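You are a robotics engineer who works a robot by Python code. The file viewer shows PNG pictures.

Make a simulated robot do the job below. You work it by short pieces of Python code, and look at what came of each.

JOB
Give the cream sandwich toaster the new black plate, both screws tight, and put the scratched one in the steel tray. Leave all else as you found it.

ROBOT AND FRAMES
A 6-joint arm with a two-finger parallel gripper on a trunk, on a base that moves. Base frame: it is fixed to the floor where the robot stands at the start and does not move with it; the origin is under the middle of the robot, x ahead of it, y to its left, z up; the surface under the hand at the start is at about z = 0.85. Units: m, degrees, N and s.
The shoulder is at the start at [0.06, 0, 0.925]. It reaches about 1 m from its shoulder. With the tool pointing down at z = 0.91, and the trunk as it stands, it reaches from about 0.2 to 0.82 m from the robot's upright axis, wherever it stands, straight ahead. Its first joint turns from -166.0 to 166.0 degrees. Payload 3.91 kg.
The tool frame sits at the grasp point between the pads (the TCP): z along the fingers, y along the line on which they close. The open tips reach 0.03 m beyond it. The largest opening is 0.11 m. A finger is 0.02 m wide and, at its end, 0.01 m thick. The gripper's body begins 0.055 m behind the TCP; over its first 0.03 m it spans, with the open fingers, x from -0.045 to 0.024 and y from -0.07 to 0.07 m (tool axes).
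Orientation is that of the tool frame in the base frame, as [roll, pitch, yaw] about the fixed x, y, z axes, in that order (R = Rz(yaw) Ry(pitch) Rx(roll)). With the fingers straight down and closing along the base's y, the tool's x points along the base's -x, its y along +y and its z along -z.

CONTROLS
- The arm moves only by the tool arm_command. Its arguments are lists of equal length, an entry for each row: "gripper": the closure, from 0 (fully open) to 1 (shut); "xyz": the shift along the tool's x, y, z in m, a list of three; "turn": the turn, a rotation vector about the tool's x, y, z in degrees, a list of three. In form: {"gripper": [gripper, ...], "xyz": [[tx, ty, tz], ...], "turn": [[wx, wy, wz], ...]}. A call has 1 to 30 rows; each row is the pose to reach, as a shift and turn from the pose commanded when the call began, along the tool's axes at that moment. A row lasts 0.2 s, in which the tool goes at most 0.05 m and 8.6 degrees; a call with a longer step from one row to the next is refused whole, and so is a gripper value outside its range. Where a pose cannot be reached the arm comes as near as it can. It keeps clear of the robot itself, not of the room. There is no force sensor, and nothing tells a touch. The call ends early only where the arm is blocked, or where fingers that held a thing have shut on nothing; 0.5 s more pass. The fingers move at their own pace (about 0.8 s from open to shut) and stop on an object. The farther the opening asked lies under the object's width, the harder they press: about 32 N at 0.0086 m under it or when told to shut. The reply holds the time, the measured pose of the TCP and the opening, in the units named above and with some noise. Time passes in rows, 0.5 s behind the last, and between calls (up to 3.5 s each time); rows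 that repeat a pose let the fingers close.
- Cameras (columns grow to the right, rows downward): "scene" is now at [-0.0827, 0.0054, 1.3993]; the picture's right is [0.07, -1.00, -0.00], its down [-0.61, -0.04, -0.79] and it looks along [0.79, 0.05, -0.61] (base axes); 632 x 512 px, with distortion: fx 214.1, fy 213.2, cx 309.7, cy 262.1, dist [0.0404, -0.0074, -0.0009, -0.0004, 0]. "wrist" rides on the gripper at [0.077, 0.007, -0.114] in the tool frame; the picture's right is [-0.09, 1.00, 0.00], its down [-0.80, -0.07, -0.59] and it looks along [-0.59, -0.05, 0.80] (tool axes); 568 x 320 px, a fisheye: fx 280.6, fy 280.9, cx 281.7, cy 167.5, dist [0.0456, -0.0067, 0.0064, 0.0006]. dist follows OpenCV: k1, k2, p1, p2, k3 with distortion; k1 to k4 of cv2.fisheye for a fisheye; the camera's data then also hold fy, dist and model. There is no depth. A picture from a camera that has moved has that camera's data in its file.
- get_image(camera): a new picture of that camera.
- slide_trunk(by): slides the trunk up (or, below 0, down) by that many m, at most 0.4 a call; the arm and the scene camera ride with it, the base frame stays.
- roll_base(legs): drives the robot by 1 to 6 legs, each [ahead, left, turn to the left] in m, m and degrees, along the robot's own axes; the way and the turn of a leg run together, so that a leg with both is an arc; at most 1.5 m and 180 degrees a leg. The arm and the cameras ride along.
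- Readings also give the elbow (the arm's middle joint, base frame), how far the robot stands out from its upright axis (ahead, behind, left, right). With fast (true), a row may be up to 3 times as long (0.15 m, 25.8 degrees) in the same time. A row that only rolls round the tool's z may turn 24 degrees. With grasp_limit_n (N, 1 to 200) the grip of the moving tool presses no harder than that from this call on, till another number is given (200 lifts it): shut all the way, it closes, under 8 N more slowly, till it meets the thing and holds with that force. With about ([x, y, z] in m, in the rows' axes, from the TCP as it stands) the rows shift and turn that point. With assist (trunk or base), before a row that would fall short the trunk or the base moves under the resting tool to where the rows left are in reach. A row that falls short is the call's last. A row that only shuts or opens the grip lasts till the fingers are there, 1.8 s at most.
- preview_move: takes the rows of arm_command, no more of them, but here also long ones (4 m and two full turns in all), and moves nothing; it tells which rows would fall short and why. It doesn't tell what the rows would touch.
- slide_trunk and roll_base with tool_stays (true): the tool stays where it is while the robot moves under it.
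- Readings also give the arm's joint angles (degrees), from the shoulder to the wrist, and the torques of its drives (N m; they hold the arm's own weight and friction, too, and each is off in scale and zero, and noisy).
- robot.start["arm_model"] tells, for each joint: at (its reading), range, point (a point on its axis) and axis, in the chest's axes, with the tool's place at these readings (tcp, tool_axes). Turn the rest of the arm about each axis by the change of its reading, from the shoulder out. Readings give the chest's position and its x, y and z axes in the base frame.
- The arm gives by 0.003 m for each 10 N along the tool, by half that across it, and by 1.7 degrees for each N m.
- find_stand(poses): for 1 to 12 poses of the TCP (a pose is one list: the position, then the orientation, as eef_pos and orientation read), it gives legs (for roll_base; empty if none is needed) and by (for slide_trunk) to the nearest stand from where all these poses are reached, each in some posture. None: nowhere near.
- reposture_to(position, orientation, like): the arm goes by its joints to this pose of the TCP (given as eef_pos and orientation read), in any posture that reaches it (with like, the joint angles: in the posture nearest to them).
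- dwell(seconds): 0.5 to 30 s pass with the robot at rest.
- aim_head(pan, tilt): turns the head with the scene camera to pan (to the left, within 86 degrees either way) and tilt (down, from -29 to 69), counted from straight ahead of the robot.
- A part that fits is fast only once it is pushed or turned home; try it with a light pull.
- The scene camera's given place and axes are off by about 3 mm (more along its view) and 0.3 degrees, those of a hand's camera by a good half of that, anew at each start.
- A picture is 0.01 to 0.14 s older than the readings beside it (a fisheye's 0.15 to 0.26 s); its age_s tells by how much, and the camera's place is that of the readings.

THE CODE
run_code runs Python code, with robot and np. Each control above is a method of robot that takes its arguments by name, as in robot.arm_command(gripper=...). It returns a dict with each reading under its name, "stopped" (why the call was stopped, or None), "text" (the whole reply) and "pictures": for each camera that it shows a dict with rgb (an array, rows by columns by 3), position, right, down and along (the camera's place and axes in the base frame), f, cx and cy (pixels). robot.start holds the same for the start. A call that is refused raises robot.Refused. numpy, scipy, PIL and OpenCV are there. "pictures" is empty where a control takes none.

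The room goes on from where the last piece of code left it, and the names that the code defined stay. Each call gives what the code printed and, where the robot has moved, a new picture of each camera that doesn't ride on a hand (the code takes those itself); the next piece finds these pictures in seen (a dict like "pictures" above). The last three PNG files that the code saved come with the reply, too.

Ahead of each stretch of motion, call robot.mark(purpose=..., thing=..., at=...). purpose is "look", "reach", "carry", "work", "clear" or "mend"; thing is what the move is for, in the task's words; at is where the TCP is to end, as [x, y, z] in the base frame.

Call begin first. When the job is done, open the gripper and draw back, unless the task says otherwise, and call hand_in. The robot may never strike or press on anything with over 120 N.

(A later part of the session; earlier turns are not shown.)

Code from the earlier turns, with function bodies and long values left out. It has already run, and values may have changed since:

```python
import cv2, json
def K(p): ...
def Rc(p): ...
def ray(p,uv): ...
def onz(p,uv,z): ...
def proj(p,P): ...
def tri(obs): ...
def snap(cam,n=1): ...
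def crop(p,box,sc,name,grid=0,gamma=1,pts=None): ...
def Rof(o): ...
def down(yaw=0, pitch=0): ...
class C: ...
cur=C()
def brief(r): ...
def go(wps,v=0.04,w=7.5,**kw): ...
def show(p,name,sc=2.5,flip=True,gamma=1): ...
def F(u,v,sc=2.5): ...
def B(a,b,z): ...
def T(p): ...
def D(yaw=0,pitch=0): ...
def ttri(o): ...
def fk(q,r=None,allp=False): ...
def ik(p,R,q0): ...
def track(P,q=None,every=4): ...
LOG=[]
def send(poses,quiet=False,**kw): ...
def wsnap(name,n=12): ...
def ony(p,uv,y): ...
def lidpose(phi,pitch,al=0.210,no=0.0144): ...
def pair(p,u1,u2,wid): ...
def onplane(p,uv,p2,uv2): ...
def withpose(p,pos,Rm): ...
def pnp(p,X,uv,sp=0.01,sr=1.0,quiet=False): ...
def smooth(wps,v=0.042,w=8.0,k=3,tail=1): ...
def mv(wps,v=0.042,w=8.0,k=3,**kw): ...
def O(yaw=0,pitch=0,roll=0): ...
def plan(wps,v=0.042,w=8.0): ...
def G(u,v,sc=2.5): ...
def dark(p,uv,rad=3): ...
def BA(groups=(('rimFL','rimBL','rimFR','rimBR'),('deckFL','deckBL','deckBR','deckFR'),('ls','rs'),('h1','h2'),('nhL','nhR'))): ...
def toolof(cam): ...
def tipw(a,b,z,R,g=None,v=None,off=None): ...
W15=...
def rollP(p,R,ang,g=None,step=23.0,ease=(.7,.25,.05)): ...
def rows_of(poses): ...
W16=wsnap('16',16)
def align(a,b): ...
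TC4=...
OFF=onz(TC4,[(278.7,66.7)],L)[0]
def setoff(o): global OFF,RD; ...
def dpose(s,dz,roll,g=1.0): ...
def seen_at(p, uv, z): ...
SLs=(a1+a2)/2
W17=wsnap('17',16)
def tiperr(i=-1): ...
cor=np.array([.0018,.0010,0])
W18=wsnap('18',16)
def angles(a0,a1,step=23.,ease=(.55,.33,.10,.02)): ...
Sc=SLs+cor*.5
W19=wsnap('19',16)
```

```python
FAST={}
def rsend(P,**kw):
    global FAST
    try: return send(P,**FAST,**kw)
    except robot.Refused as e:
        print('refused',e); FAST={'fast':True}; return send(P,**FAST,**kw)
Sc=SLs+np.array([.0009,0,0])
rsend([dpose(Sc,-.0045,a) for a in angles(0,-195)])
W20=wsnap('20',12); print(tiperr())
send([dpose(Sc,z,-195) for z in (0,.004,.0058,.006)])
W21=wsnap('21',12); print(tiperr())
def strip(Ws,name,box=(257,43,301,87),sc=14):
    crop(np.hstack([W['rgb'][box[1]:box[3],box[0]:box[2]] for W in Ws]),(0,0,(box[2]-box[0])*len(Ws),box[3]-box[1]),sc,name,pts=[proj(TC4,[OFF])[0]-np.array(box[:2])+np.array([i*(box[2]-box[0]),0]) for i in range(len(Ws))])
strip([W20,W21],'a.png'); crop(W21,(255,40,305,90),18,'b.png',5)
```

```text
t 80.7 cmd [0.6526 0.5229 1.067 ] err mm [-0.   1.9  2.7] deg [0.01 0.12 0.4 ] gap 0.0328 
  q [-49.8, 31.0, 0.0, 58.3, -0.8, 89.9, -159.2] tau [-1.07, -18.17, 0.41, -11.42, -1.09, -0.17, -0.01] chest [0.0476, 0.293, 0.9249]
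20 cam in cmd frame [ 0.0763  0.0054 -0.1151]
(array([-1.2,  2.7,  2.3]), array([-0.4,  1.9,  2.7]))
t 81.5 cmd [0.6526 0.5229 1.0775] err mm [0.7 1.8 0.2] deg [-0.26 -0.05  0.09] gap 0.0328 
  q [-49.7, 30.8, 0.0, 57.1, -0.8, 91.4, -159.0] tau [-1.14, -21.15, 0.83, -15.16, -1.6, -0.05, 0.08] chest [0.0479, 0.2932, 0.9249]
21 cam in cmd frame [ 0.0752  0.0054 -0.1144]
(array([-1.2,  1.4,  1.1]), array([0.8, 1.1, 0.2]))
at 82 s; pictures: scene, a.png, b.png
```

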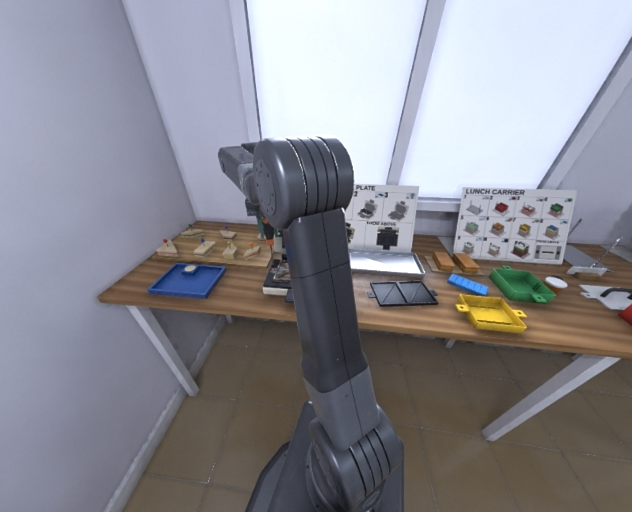

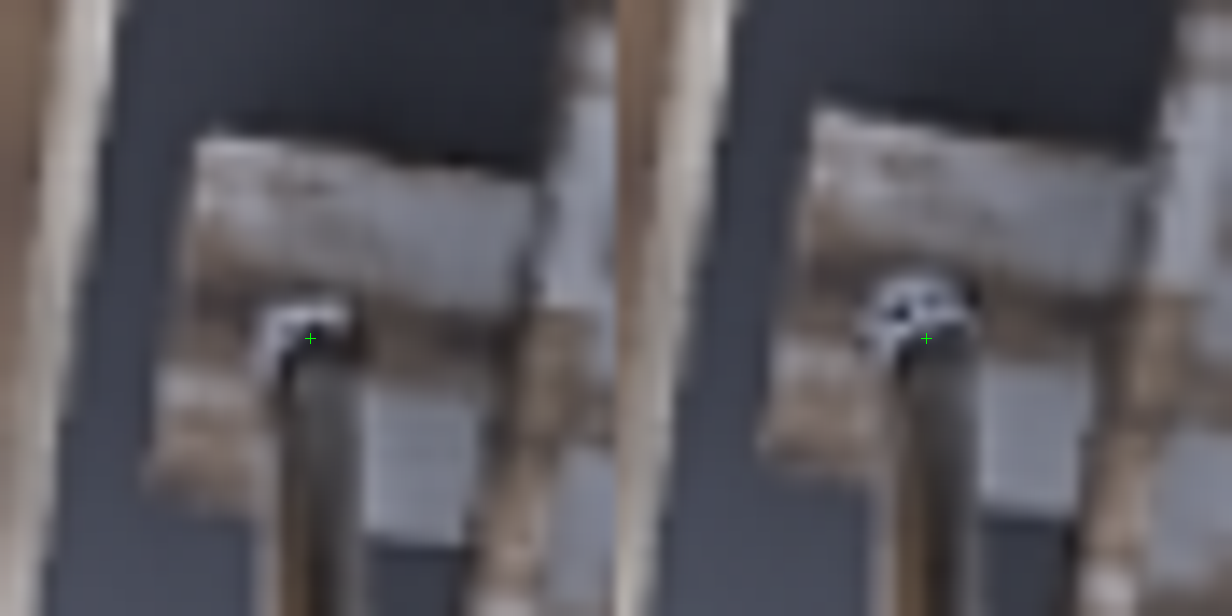

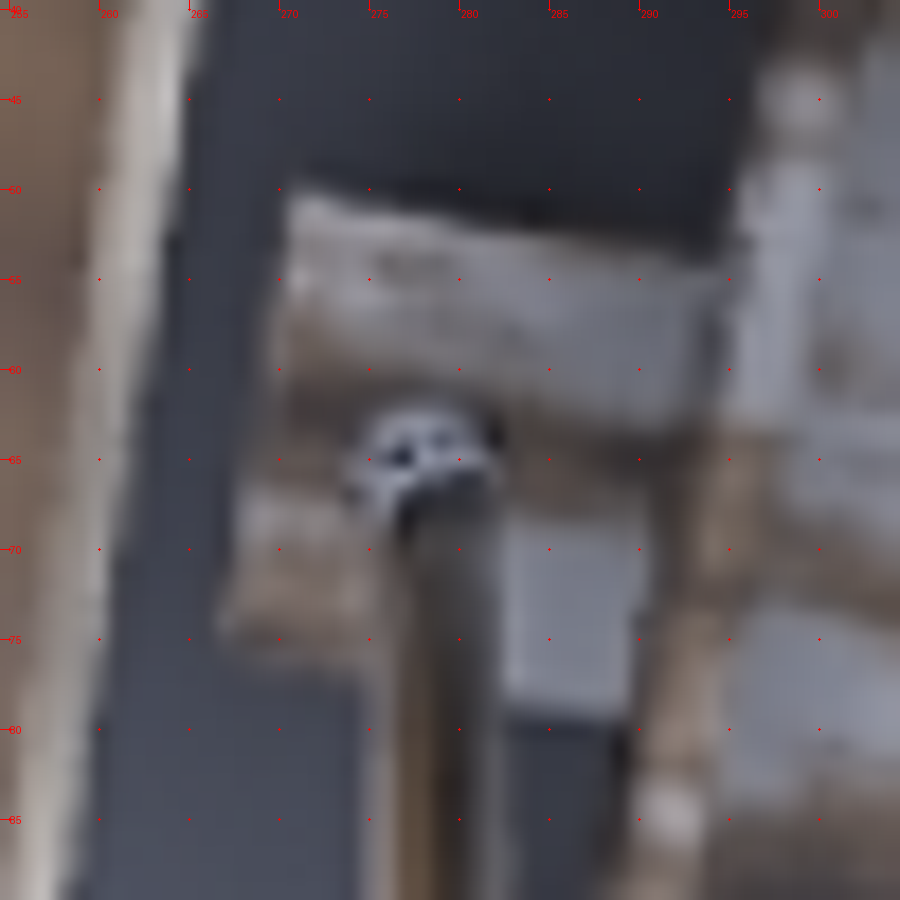

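```python
def rewind(S,a0,a1,zhi,zlo,lifted=False):
    P=[] if lifted else [dpose(S,zhi-.004,a0),dpose(S,zhi,a0)]
    A=angles(a0,a1,23.5,(.7,.3))
    P+=[dpose(S,zhi,a) for a in A[:-1]]+[dpose(S,z,a1) for z in (zhi-.002,zhi-.004,(zhi-.004+zlo)/2,zlo+.0003,zlo)]
    return P
def info(tag=''):
    r=cur.r; e1,e2=tiperr(); print(tag,'t',r['time_s'],'tip z',round(cur.p[2]+cur.R.apply(OFF)[2]+(e1[2]+e2[2])/2e3,4),'err',e1,e2,'tau',r['joint torques'],'q6',r['joint angles'][6],'gap',r['finger_gap'])
Se=SLs+np.array([.0012,.0003,0])
rsend(rewind(Se,-195,125,.006,-.0035,True),quiet=True); info('seat')
W22=wsnap('22',12)
strip([W18,W22],'a.png'); strip([W15,W19,W21,W22],'b.png',(230,50,330,210),3)
```

```text
seat t 85.4 tip z 0.9074 err [-2.5  2.   1.6] [-0.4  1.6  3.1] tau [-0.93, -18.79, 0.97, -13.37, -1.61, -0.54, 0.02] q6 160.7 gap 0.0327
22 cam in cmd frame [ 0.0776  0.0049 -0.1166]
at 85 s; pictures: scene, a.png, b.png
```

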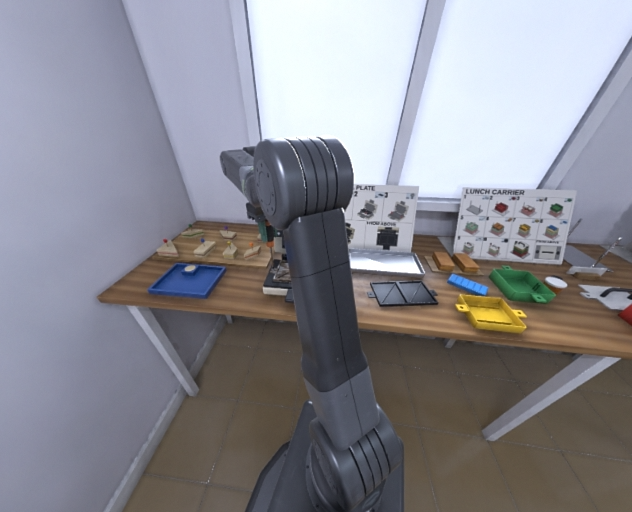

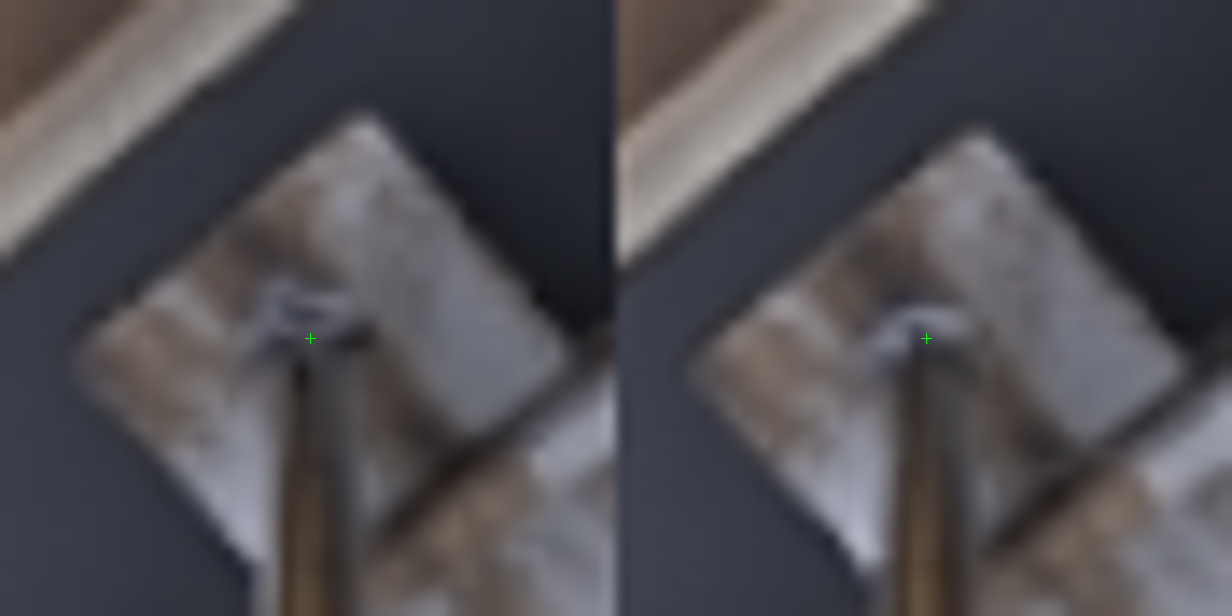

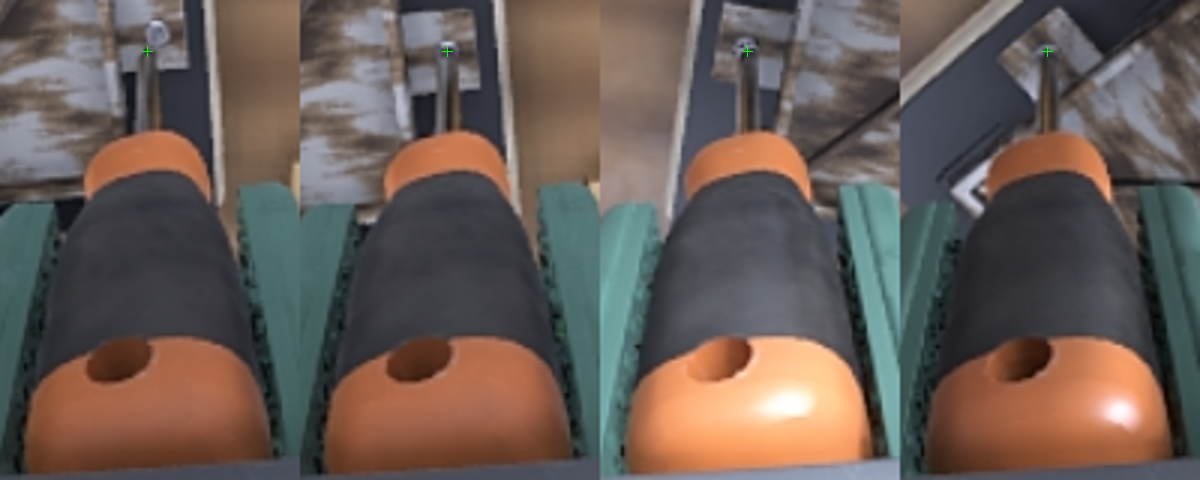

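```python
def stroke(S,a0,a1,z0,z1,step=23.):
    A=angles(a0,a1,step,(.45,.35,.16,.04)); return [dpose(S,z0+(z1-z0)*(a-a0)/(a1-a0),a) for a in A]
zc=-.0035; pics=[]
def force(base=(-22.0,-14.6),lev=(.55,.37)):
    t=cur.r['joint torques']; d=np.array([t[1]-base[0],t[3]-base[1]]); l=np.array(lev); return float(d@l/(l@l))
for i in range(3):
    r=rsend(stroke(Sc,125,-195,zc,zc+.0005),quiet=True); info('end'); f=force(); print('F',round(f,1))
    if r['stopped']: break
    zc+=.0005+np.clip((f-6)*.0002,-.0005,.001)
    pics.append(snap('wrist',8))
    r=rsend(rewind(Se,-195,125,zc+.008,zc),quiet=True); info('seat'); print('F',round(force(),1),zc)
    pics.append(snap('wrist',8))
    if r['stopped']: break
strip(pics[0::2],'a.png',sc=10); strip(pics[1::2],'b.png',sc=10)
```

```text
end t 89.1 tip z 0.9072 err [-1.   1.6  1.1] [0.4 2.1 2.3] tau [-0.88, -19.41, 0.02, -13.29, -1.33, 0.09, 0.0] q6 -159.0 gap 0.0327
F 4.3
seat t 93.4 tip z 0.9068 err [-2.6  2.   2.4] [-1.4  0.9  0.8] tau [-0.06, -19.29, 0.54, -12.02, -1.84, -0.12, -0.03] q6 160.8 gap 0.0327
F 5.6 -0.003330996813837051
end t 97.3 tip z 0.9065 err [-1.2  2.   1.7] [-0.3  1.4  0. ] tau [-0.36, -21.02, 0.65, -13.48, -1.92, 0.13, -0.04] q6 -159.0 gap 0.0327
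F 2.2
seat t 101.5 tip z 0.9081 err [-2.5  2.3  3.4] [-2.3  2.1  2.5] tau [-1.29, -18.3, 0.74, -13.06, -1.46, -0.34, -0.01] q6 161.0 gap 0.0327
F 5.9 -0.003330996813837051
end t 105.2 tip z 0.9078 err [-1.1  1.7  2.6] [-0.8  2.1  1.7] tau [-0.93, -18.61, 0.95, -11.51, -1.17, -0.13, -0.03] q6 -159.2 gap 0.0327
F 6.8
seat t 109.5 tip z 0.9084 err [-1.8  2.6  3.2] [-2.   2.5  1.9] tau [-0.61, -19.79, 0.57, -12.95, -1.78, -0.38, 0.02] q6 161.1 gap 0.0327
F 4.2 -0.0026619481110605374
at 110 s; pictures: scene, a.png, b.png
```

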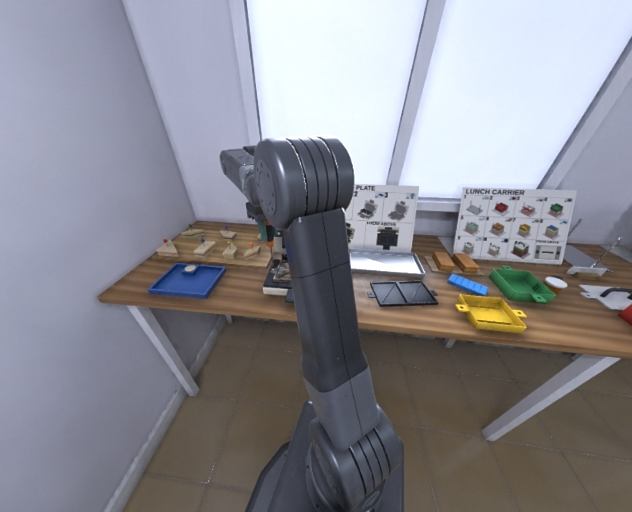

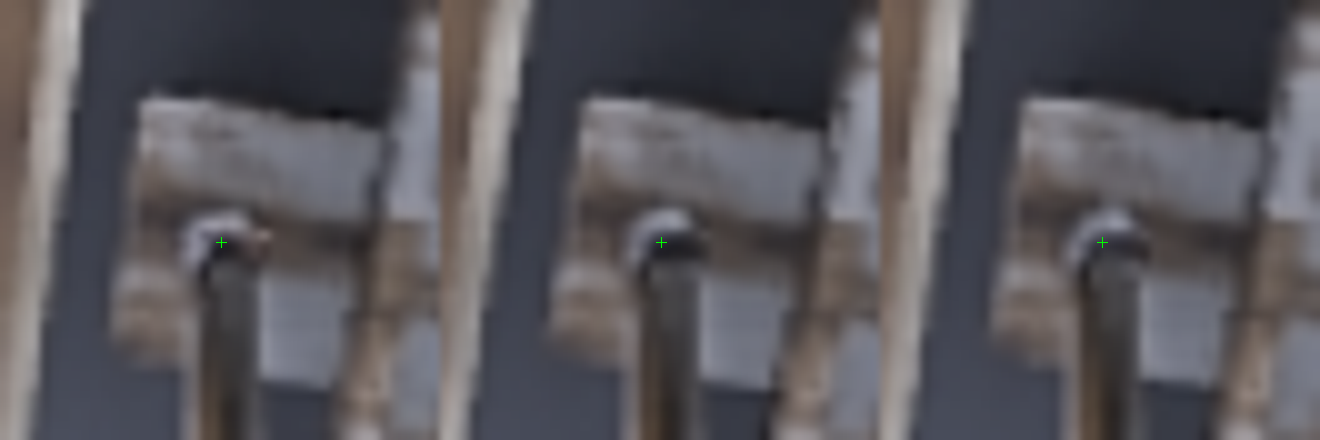

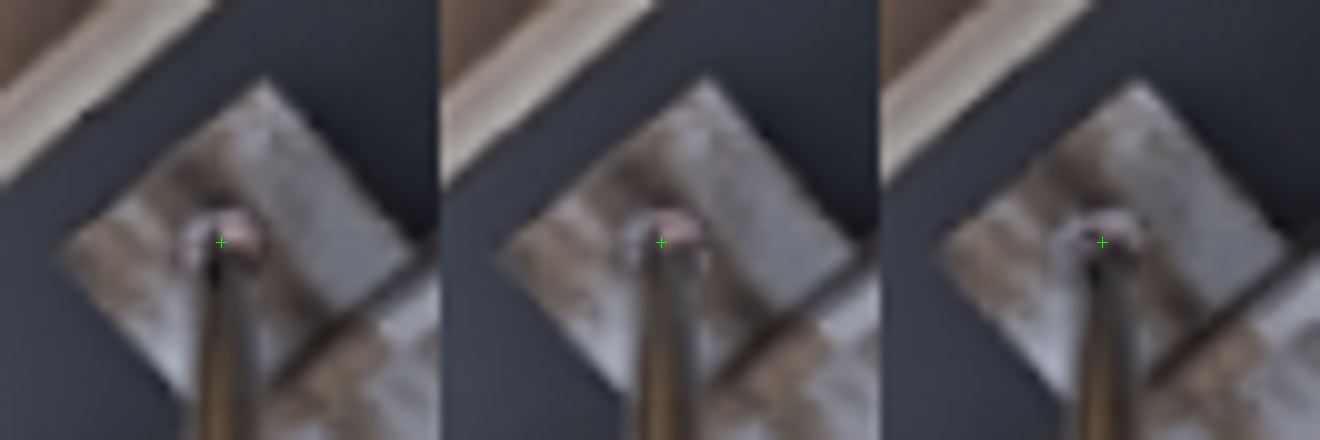

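```python
def cmdcam(p,cp=None,cR=None):
    cp=p['cp'] if cp is None else cp; cR=p['cR'] if cR is None else cR
    return withpose(p,cp+cR.apply(TC4['position']),cR.as_matrix()@Rc(TC4))
def gray(p):
    g=cv2.cvtColor(p['rgb'],cv2.COLOR_RGB2GRAY).astype(np.float32); g=np.log(g+8); g=g-cv2.GaussianBlur(g,(0,0),6); return np.clip(128+110*g,0,255).astype(np.uint8)
GM=np.full((320,568),255,np.uint8); cv2.fillPoly(GM,[np.array([(0,320),(70,250),(100,205),(182,200),(220,105),(248,85),(265,55),(293,55),(310,85),(338,100),(375,188),(460,182),(530,320)])],0)
def relz(ref,p):
    cam=cmdcam(ref); g0,g1=gray(ref),gray(p)
    f=cv2.goodFeaturesToTrack(g0,400,.02,5,mask=GM).reshape(-1,2)
    X=onz(cam,f,.907); Xt=T(X); ok=(abs(Xt[:,0]-.652)<.075)&(abs(Xt[:,1]-.41)<.128); f=f[ok]; X=X[ok]
    f1,st,_=cv2.calcOpticalFlowPyrLK(g0,g1,f.astype(np.float32),None,winSize=(13,13),maxLevel=2); st=st.ravel()>0
    c=pnp(cam,X[st],f1[st],sp=.01,sr=.3,quiet=True); Rt=Rc(c)@Rc(TC4).T
    return T(c['position']+Rt@(OFF-TC4['position'])-ref['cp']-ref['cR'].apply(OFF))*1e3
def slip(ref,p):
    f=np.array([[268,170],[279,107],[259,113],[298,113]],np.float32)
    f1,st,_=cv2.calcOpticalFlowPyrLK(gray(ref),gray(p),f,None,winSize=(27,27),maxLevel=1); return (f1-f).round(2).ravel()
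for p in pics[0::2]: print('end',relz(W20,p).round(2),slip(W20,p))
print('lifted',relz(W20,W21).round(2))
for p in [W22]+pics[1::2]: print('seat',relz(W18,p).round(2),slip(W18,p))
print(relz(W18,W17),relz(W18,W16),relz(W19,W15))
```

```text
end [0.1  0.28 0.67] [ 0.05  0.01  0.12  0.12  0.47 -0.25 -0.13 -0.22]
end [0.28 0.22 1.23] [ 0.05  0.1   0.01  0.26 -0.4   0.39 -0.09  0.11]
end [0.24 0.18 1.74] [ 0.14  0.17  0.11  0.34  0.11  0.18 -0.18 -0.21]
lifted [ 0.19 -0.31  7.79]
seat [0.8  0.48 0.04] [ 0.05 -0.08 -0.18  0.27  0.11  0.41  0.06  0.4 ]
seat [-0.24  0.36  0.39] [ 0.1  -0.04 -0.04  0.32  0.56 -0.29 -0.1  -0.05]
seat [-0.28  0.45  0.91] [ 0.18 -0.02  0.07  0.43  0.73 -0.39 -0.12 -0.12]
seat [0.22 0.16 1.99] [ 0.24  0.06 -0.03  0.47  0.6  -0.54 -0.36 -0.65]
[-1.4    -0.6933  5.7722] [-2.6669 -1.9372 12.4442] [ 2.7996 -3.7207 17.443 ]
at 110 s; pictures: none, as the robot has not moved
```

```python
def csnap(n=8):
    p=snap('wrist',n); p['cp']=cur.p.copy(); p['cR']=cur.R; p['r']=cur.r; return p
rise=1.74; a0=125; pics=[]
for i in range(4):
    r=rsend(stroke(Sc,a0,-195,zc,zc+.0005),quiet=True); info('end')
    p=csnap(); pics.append(p); z=relz(W20,p); print('  F',round(force(),1),'rise',z.round(2))
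    dz=z[2]-rise; rise=z[2]
    if r['stopped'] or dz<.3 or np.hypot(*z[:2])>1.3 or i==3: break
    zc=-.0042+rise/1e3; a0=85
    r=rsend(rewind(Se,-195,a0,zc+.008,zc),quiet=True); info('seat')
    pics.append(csnap())
    if r['stopped']: break
strip(pics[0::2],'a.png',sc=8)
if len(pics)>1: strip(pics[1::2],'b.png',sc=10)
```

```text
end t 113.1 tip z 0.9076 err [-1.6  2.7  1.4] [-1.2  2.9  1.1] tau [-0.69, -20.33, 0.41, -12.45, -1.3, -0.13, 0.0] q6 -158.8 gap 0.0327
  F 3.9 rise [0.05 0.09 2.19]
seat t 117.0 tip z 0.9119 err [-0.4 -0.5  5.6] [0.8 0.3 5.2] tau [-0.83, -15.43, 0.56, -8.96, -0.67, -0.24, -0.03] q6 121.0 gap 0.0327
end t 120.7 tip z 0.9118 err [-2.1 -0.1  5. ] [ 0.3 -0.6  4.7] tau [-1.82, -15.06, 0.57, -9.63, -0.5, -0.78, 0.04] q6 -158.7 gap 0.0327
  F 12.9 rise [-0.3  -1.34  6.3 ]
at 121 s; pictures: scene, a.png, b.png
```

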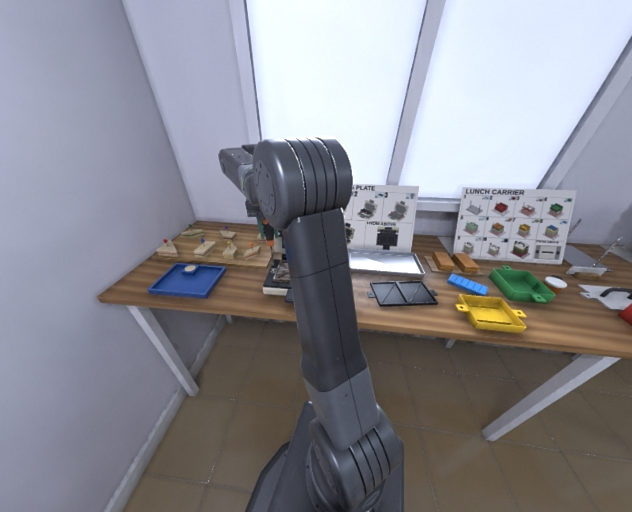

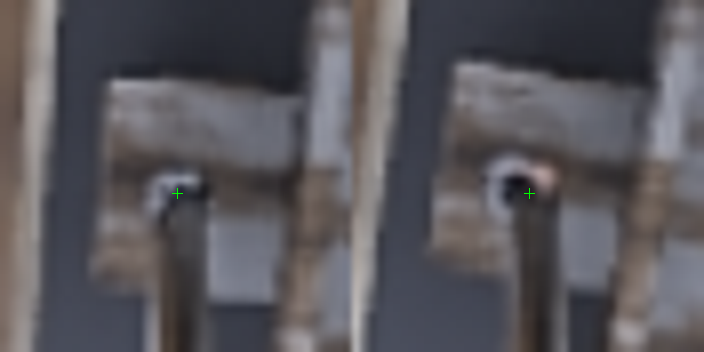

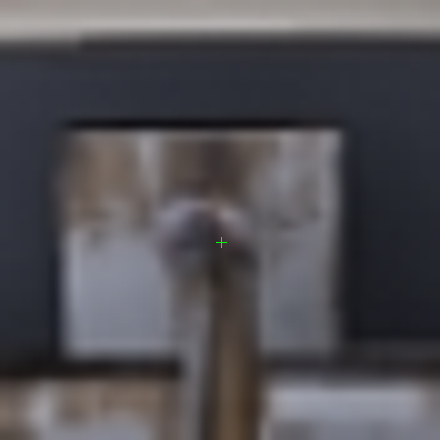

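```python
print(slip(W20,pics[-1]))
rise=2.19; zc=-.0042+.0024; pics=[]
robot.mark(purpose='mend',thing='left screw (reseat the screwdriver)',at=dpose(Se,zc,125)[0].tolist())
r=rsend(rewind(Se,-195,125,zc+.0085,zc),quiet=True); info('seat')
p=csnap(); z=relz(W18,p); print(z,force()); strip([p],'a.png')
```

```text
[-0.11  0.6   0.12  0.4  -1.24  1.29 -0.79 -2.43]
seat t 125.1 tip z 0.9098 err [-2.8  1.4  3.2] [-3.1  2.2  2.9] tau [-0.3, -17.16, 0.36, -12.5, -1.91, -0.18, 0.02] q6 160.9 gap 0.0327
[-0.8438  0.8248  2.9035] 7.826581702321345
at 125 s; pictures: scene, a.png
```

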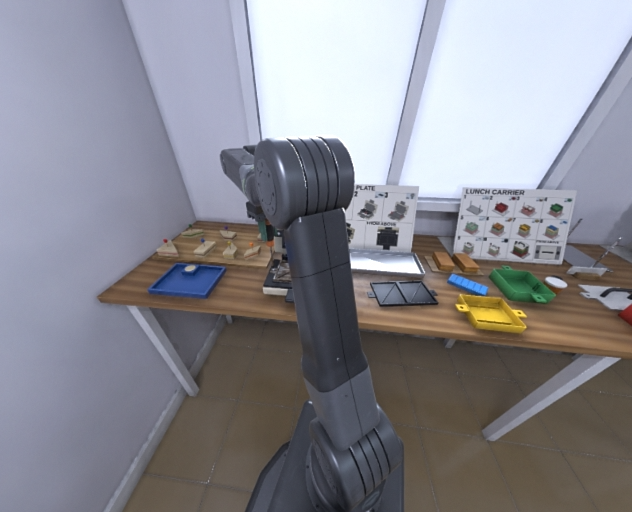

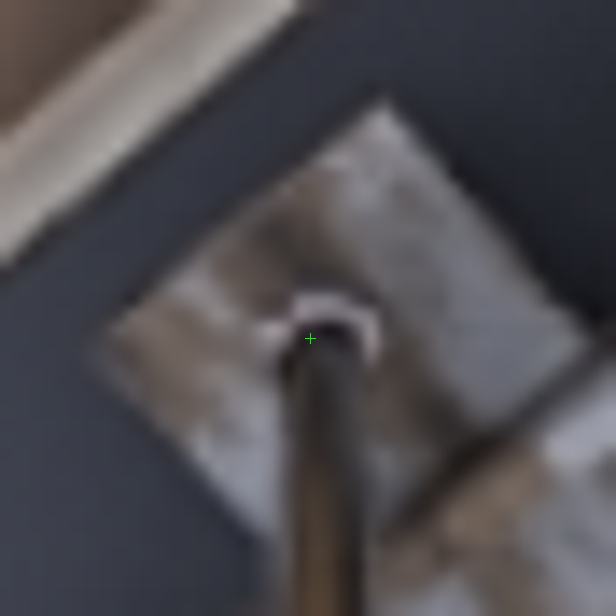

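```python
pics=[]
for i in range(4):
    r=rsend(stroke(Sc,125,-195,zc,zc+.0005),quiet=True); info('end')
    p=csnap(); pics.append(p); z=relz(W20,p); print('  F',round(force(),1),'rise',z.round(2),slip(W20,p)[:4])
    dz=z[2]-rise; rise=z[2]
    if r['stopped'] or dz<.3 or dz>1.5 or np.hypot(*z[:2])>1.5 or i==3: break
    zc=-.0042+rise/1e3
    r=rsend(rewind(Se,-195,125,zc+.0085,zc),quiet=True); info('seat')
    p=csnap(); pics.append(p); z=relz(W18,p); print('  F',round(force(),1),'seat',z.round(2))
    if r['stopped'] or z[2]-rise>1.5: break
strip(pics[0::2],'a.png',sc=8)
if len(pics)>1: strip(pics[1::2],'b.png',sc=10)
```

```text
end t 128.8 tip z 0.909 err [-2.2  1.5  2. ] [-1.2  2.6  1.7] tau [-0.81, -18.37, 0.6, -12.5, -1.64, -0.23, 0.04] q6 -158.8 gap 0.0327
  F 6.3 rise [-0.24  0.2   3.13] [-0.1   0.69  0.27  0.5 ]
seat t 133.1 tip z 0.9116 err [-0.1  0.1  5.1] [0.3 0.3 3.2] tau [-1.0, -16.67, 0.14, -10.16, -0.49, -0.33, 0.04] q6 161.2 gap 0.0327
  F 10.4 seat [ 1.24 -0.91  5.49]
at 133 s; pictures: scene, a.png, b.png
```

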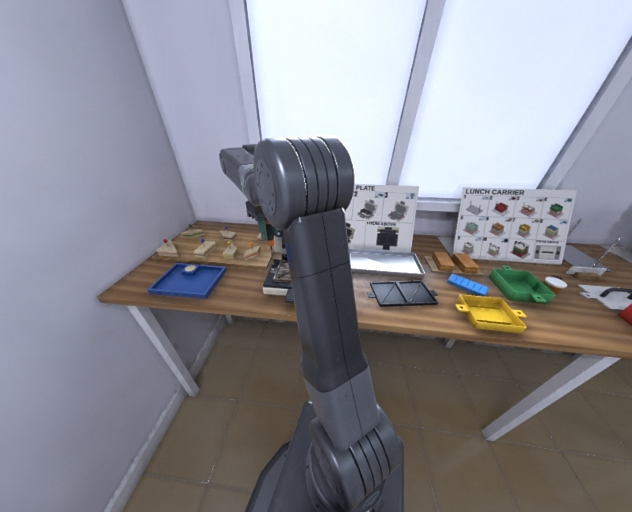

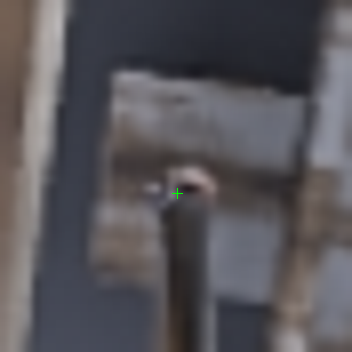

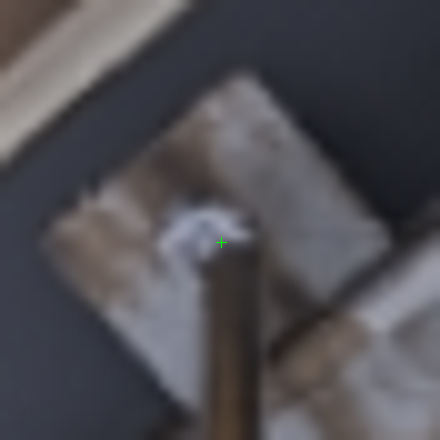

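```python
robot.mark(purpose='mend',thing='left screw (reseat the screwdriver)',at=dpose(Se,zc,125)[0].tolist())
send([dpose(Se,z,125) for z in (.004,.007,.0075)],quiet=True); info('hover')
ph=csnap(16); print(relz(W18,ph),slip(W18,ph))
strip([W17,pics[1],ph],'a.png',(262,48,296,96),13)
strip([W20,pics[0]],'b.png',(262,48,296,96),16)
```

```text
hover t 134.0 tip z 0.9161 err [-0.   2.5  0.4] [ 1.8  1.8 -0.2] tau [-1.02, -21.23, 0.65, -15.11, -1.58, -0.01, -0.03] q6 161.1 gap 0.0327
[0.862  0.1747 7.7907] [ 0.08  0.6  -1.05  0.65  0.85 -2.02 -0.72 -2.1 ]
at 134 s; pictures: scene, a.png, b.png
```

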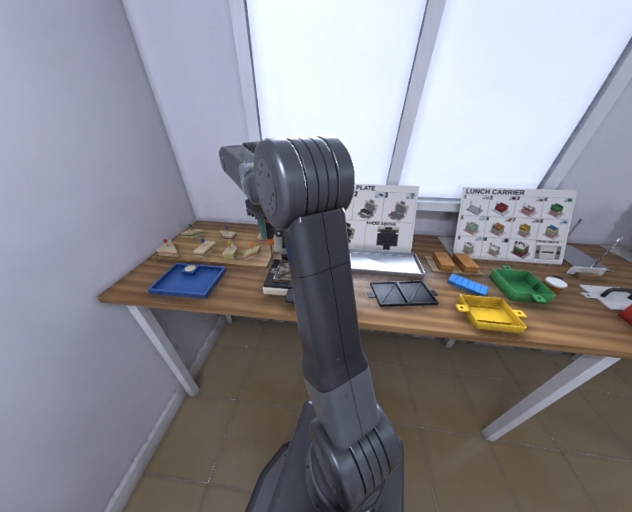

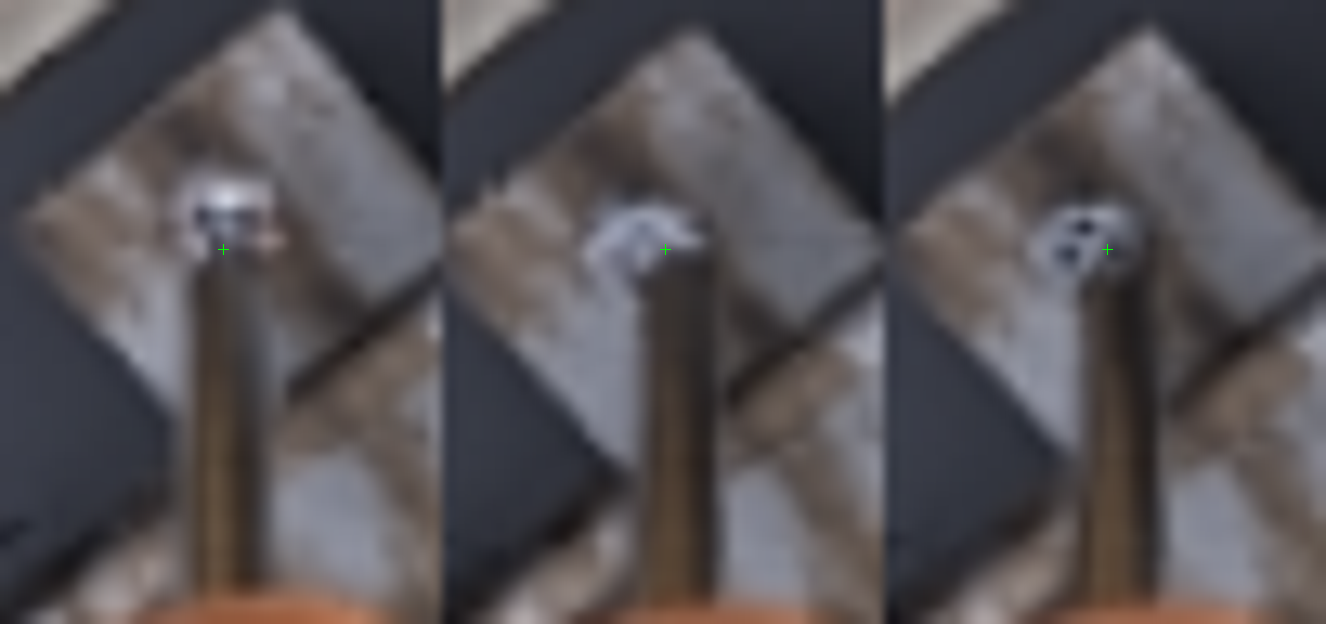

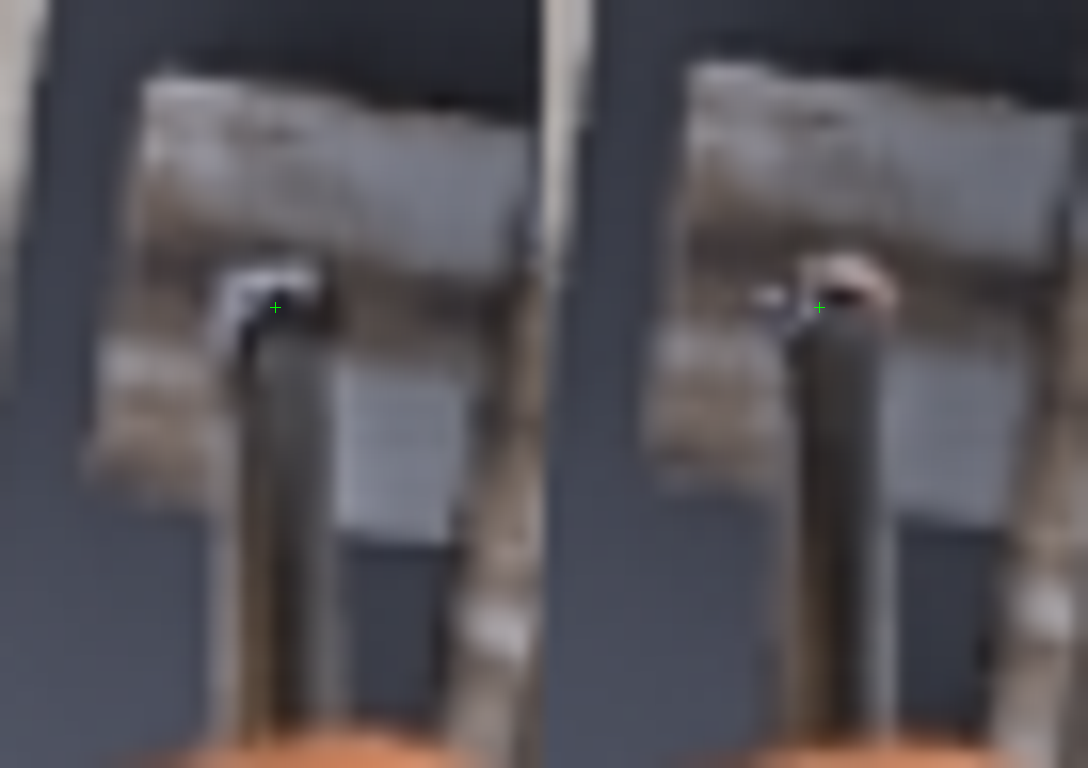

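```python
Se=Se+np.array([-.0014,.0011,0])
send([dpose(Se,z,125) for z in (.0072,.006,.003,zc+.0005,zc)],quiet=True); info('seat')
p=csnap(); z=relz(W18,p); print('  F',round(force(),1),'seat',z.round(2)); seats=[p]; pics=[]
robot.mark(purpose='work',thing='left screw (unscrew)',at=dpose(Sc,0,0)[0].tolist())
if z[2]-rise<1.5:
  for i in range(3):
    r=rsend(stroke(Sc,125,-195,zc,zc+.0005),quiet=True); info('end')
    p=csnap(); pics.append(p); z=relz(W20,p); print('  F',round(force(),1),'rise',z.round(2),slip(W20,p)[:4])
    dz=z[2]-rise; rise=z[2]
    if r['stopped'] or dz<.3 or dz>1.5 or np.hypot(*z[:2])>1.5 or i==2: break
    zc=-.0042+rise/1e3
    r=rsend(rewind(Se,-195,125,zc+.0085,zc),quiet=True); info('seat')
    p=csnap(); seats.append(p); z=relz(W18,p); print('  F',round(force(),1),'seat',z.round(2))
    if r['stopped'] or z[2]-rise>1.5: break
  strip(pics,'a.png',sc=10)
strip(seats,'b.png',sc=10)
```

```text
seat t 135.1 tip z 0.91 err [-0.8  2.3  3. ] [0.1 1.7 2.2] tau [-1.69, -17.42, 1.0, -10.97, -0.94, 0.1, -0.03] q6 161.3 gap 0.0327
  F 8.8 seat [-0.59  1.15  2.86]
end t 142.8 tip z 0.909 err [-0.7  1.9  1.2] [-0.8  2.   0.9] tau [-1.59, -19.84, 0.46, -12.62, -1.58, -0.07, -0.06] q6 -158.8 gap 0.0327
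  F 4.4 rise [0.26 0.56 3.49] [-0.08  0.73  0.34  0.6 ]
seat t 147.3 tip z 0.9099 err [-0.6  2.   2.6] [-0.4  2.2  1.7] tau [-1.83, -17.79, 0.85, -12.9, -1.1, -0.18, 0.03] q6 161.2 gap 0.0327
  F 6.7 seat [-0.62  0.76  3.18]
end t 155.1 tip z 0.9094 err [-1.   2.3  1.2] [0.5 2.7 1.1] tau [-0.27, -20.34, 0.42, -12.11, -1.71, 0.16, -0.01] q6 -158.9 gap 0.0326
  F 4.2 rise [0.19 0.46 3.13] [-0.04  0.78  0.43  0.67]
at 155 s; pictures: scene, a.png, b.png
```

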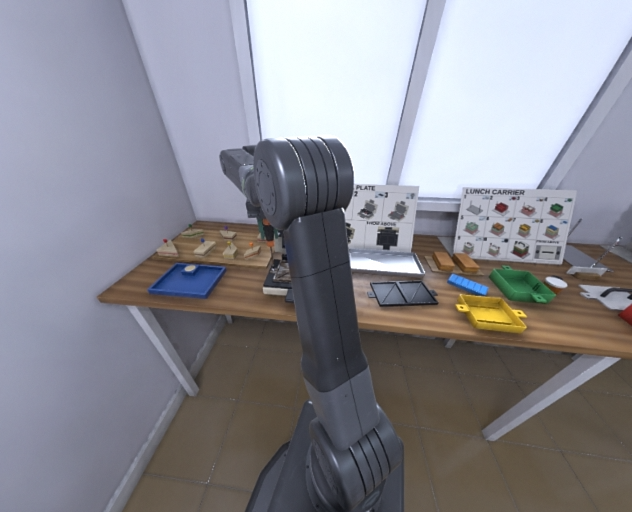

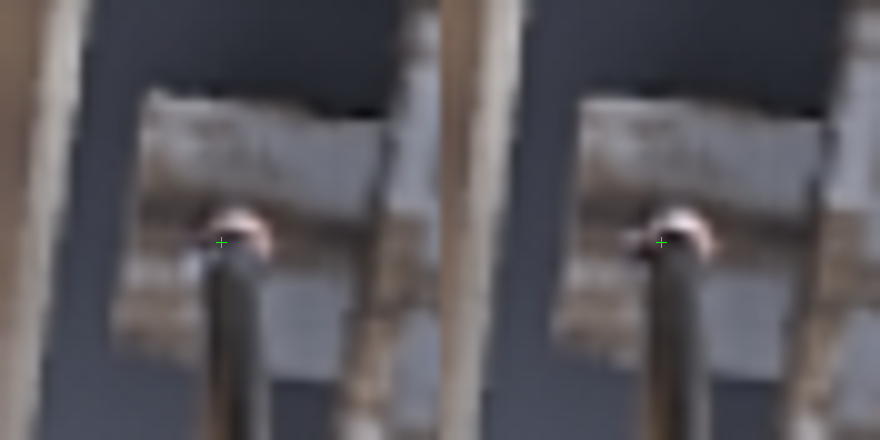

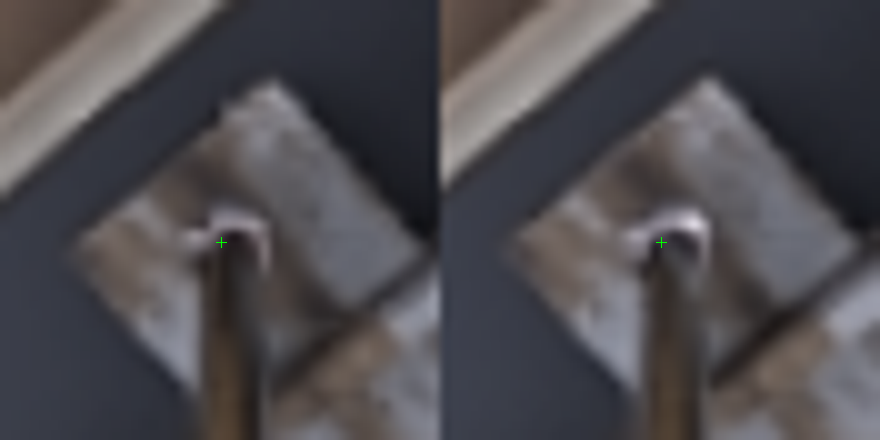

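```python
robot.mark(purpose='work',thing='left screw (lift the screwdriver off)',at=dpose(Sc,.025,-195)[0].tolist())
send([dpose(Sc,z,-195) for z in (.002,.006,.011,.017,.022,.0245,.025)],quiet=True); info('lift')
p=csnap(16); strip([pics[-1],p],'a.png',(255,40,305,96),12)
```

```text
lift t 156.7 tip z 0.9343 err [-1.3  1.1  1. ] [-1.1  0.5  0.6] tau [-1.16, -21.46, 0.85, -15.06, -1.64, -0.09, 0.01] q6 -158.7 gap 0.0326
at 157 s; pictures: scene, a.png
```

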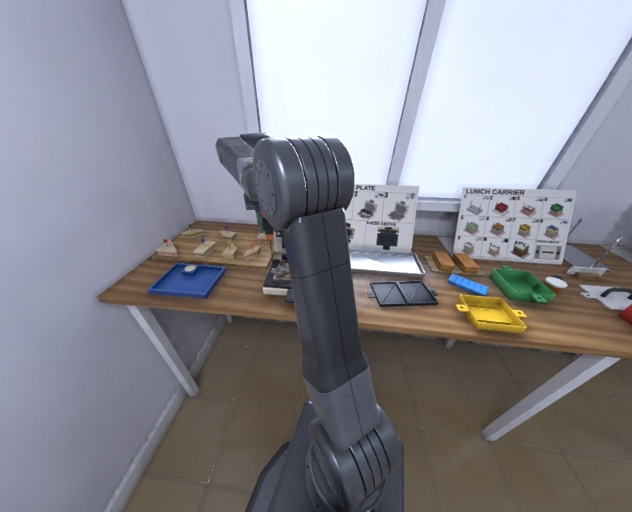

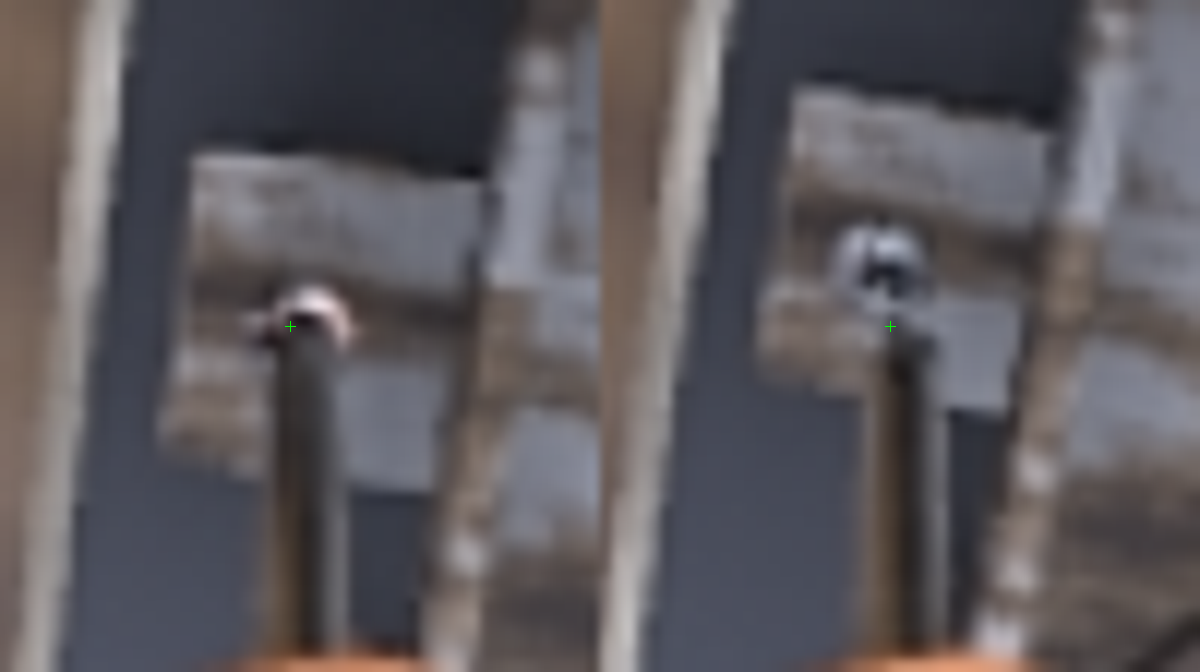

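```python
LEFT=dict(S=SLs.copy(),Se=Se.copy(),Sc=Sc.copy(),OFF=OFF.copy())
L=0.1625; setoff(onz(TC4,[(279.5,67.3)],L)[0]); print(OFF)
SRs=SLs+np.array([0,-.2275,0])
A=angles(-195,155,23.5,(.7,.3)); n=len(A); P=[]
for i,a in enumerate(A):
    s=min(1,(i+1)/(n-2)); s=s*s*(3-2*s); P.append(dpose(Sc+(SRs-Sc)*s,.025-.013*max(0,(i+1-(n-4))/4),a))
P+=[dpose(SRs,z,155) for z in (.007,.004,.0031,.003)]
robot.mark(purpose='carry',thing='screwdriver to the right screw',at=P[-1][0].tolist())
rsend(P); FAST={}; info('hover')
ph=csnap(16); crop(ph,(255,40,305,90),18,'b.png',5,pts=proj(TC4,[OFF])); show(ph,'a.png',flip=False)
```

```text
[-0.0027 -0.0014  0.1625]
refused row 1 steps farther than a row can; nothing moved
t 160.8 cmd [0.6518 0.2954 1.074 ] err mm [-0.1  1.4  1.7] deg [-0.06  0.14  0.  ] gap 0.0326 
  q [-26.0, 21.6, 0.0, 70.3, 0.0, 87.0, 167.5] tau [-0.77, -17.14, 0.66, -14.19, -1.48, -0.24, -0.03] chest [0.0489, 0.2917, 0.9239]
hover t 160.8 tip z 0.913 err [-0.3  1.2  1.2] [-0.4  1.2  1.7] tau [-0.77, -17.14, 0.66, -14.19, -1.48, -0.24, -0.03] q6 167.5 gap 0.0326
at 161 s; pictures: scene, b.png, a.png
```

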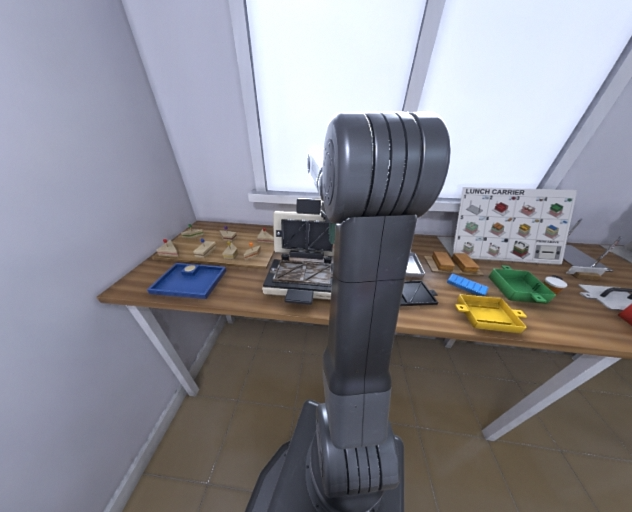

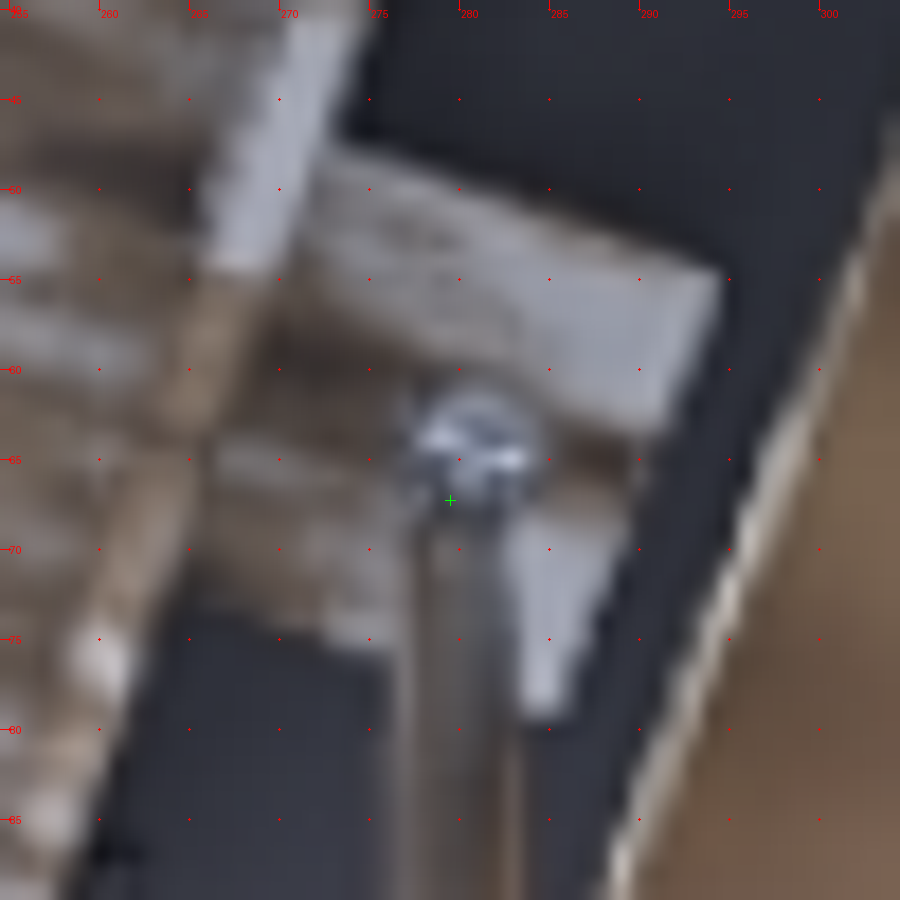

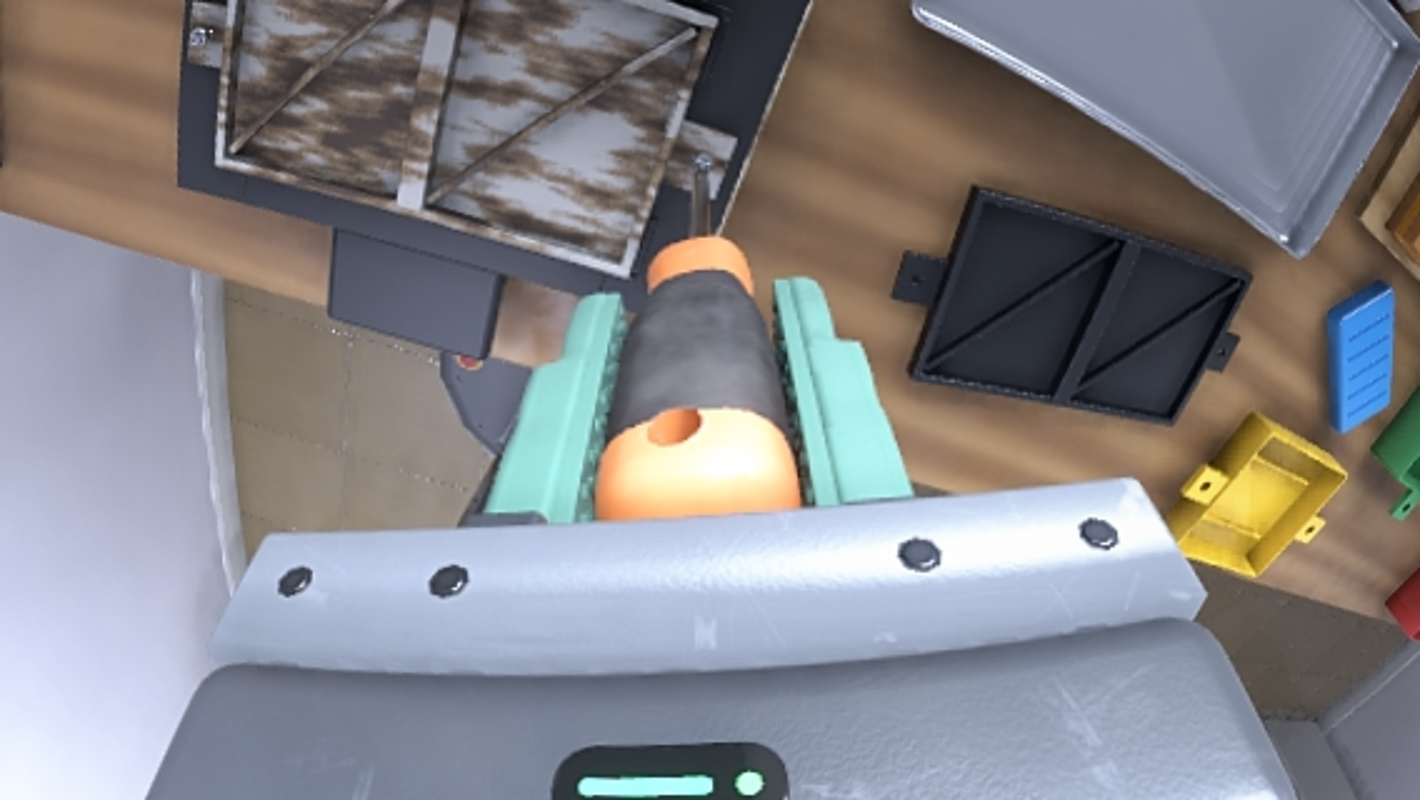

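```python
RH0=ph
Se=SRs+np.array([.0019,-.0003,0]); Sc=SRs+np.array([.0010,-.0002,0]); zc=-.0045
robot.mark(purpose='work',thing='right screw (unscrew)',at=dpose(Sc,zc,0)[0].tolist())
send([dpose(Se,z,155) for z in (.0025,.001,-.002,zc+.0005,zc)],quiet=True); info('seat')
RB=dict(base=(-17.0,-14.2),lev=(.48,.37))
RS0=csnap(12); z=relz(RH0,RS0); print(force(**RB),z); strip([RS0],'a.png')
if z[2]<-5.3:
    r=rsend(stroke(Sc,155,-165,zc-.0003,zc,step=17),quiet=True); info('end'); print(force(**RB))
    RE0=csnap(12); strip([RS0,RE0],'a.png')
```

```text
seat t 162.0 tip z 0.9062 err [-1.2  0.6  1.7] [-1.3  1.3  2.6] tau [-0.17, -16.06, 0.53, -12.6, -1.52, -0.47, -0.1] q6 167.1 gap 0.0326
2.840185134767222 [ 2.1746 -0.5514 -6.0914]
end t 166.6 tip z 0.9058 err [0.7 0.7 1.5] [0.5 1.4 2. ] tau [-0.87, -13.37, 0.53, -11.84, -1.22, 0.28, -0.03] q6 -152.2 gap 0.0326
7.12115436972502
at 167 s; pictures: scene, a.png
```

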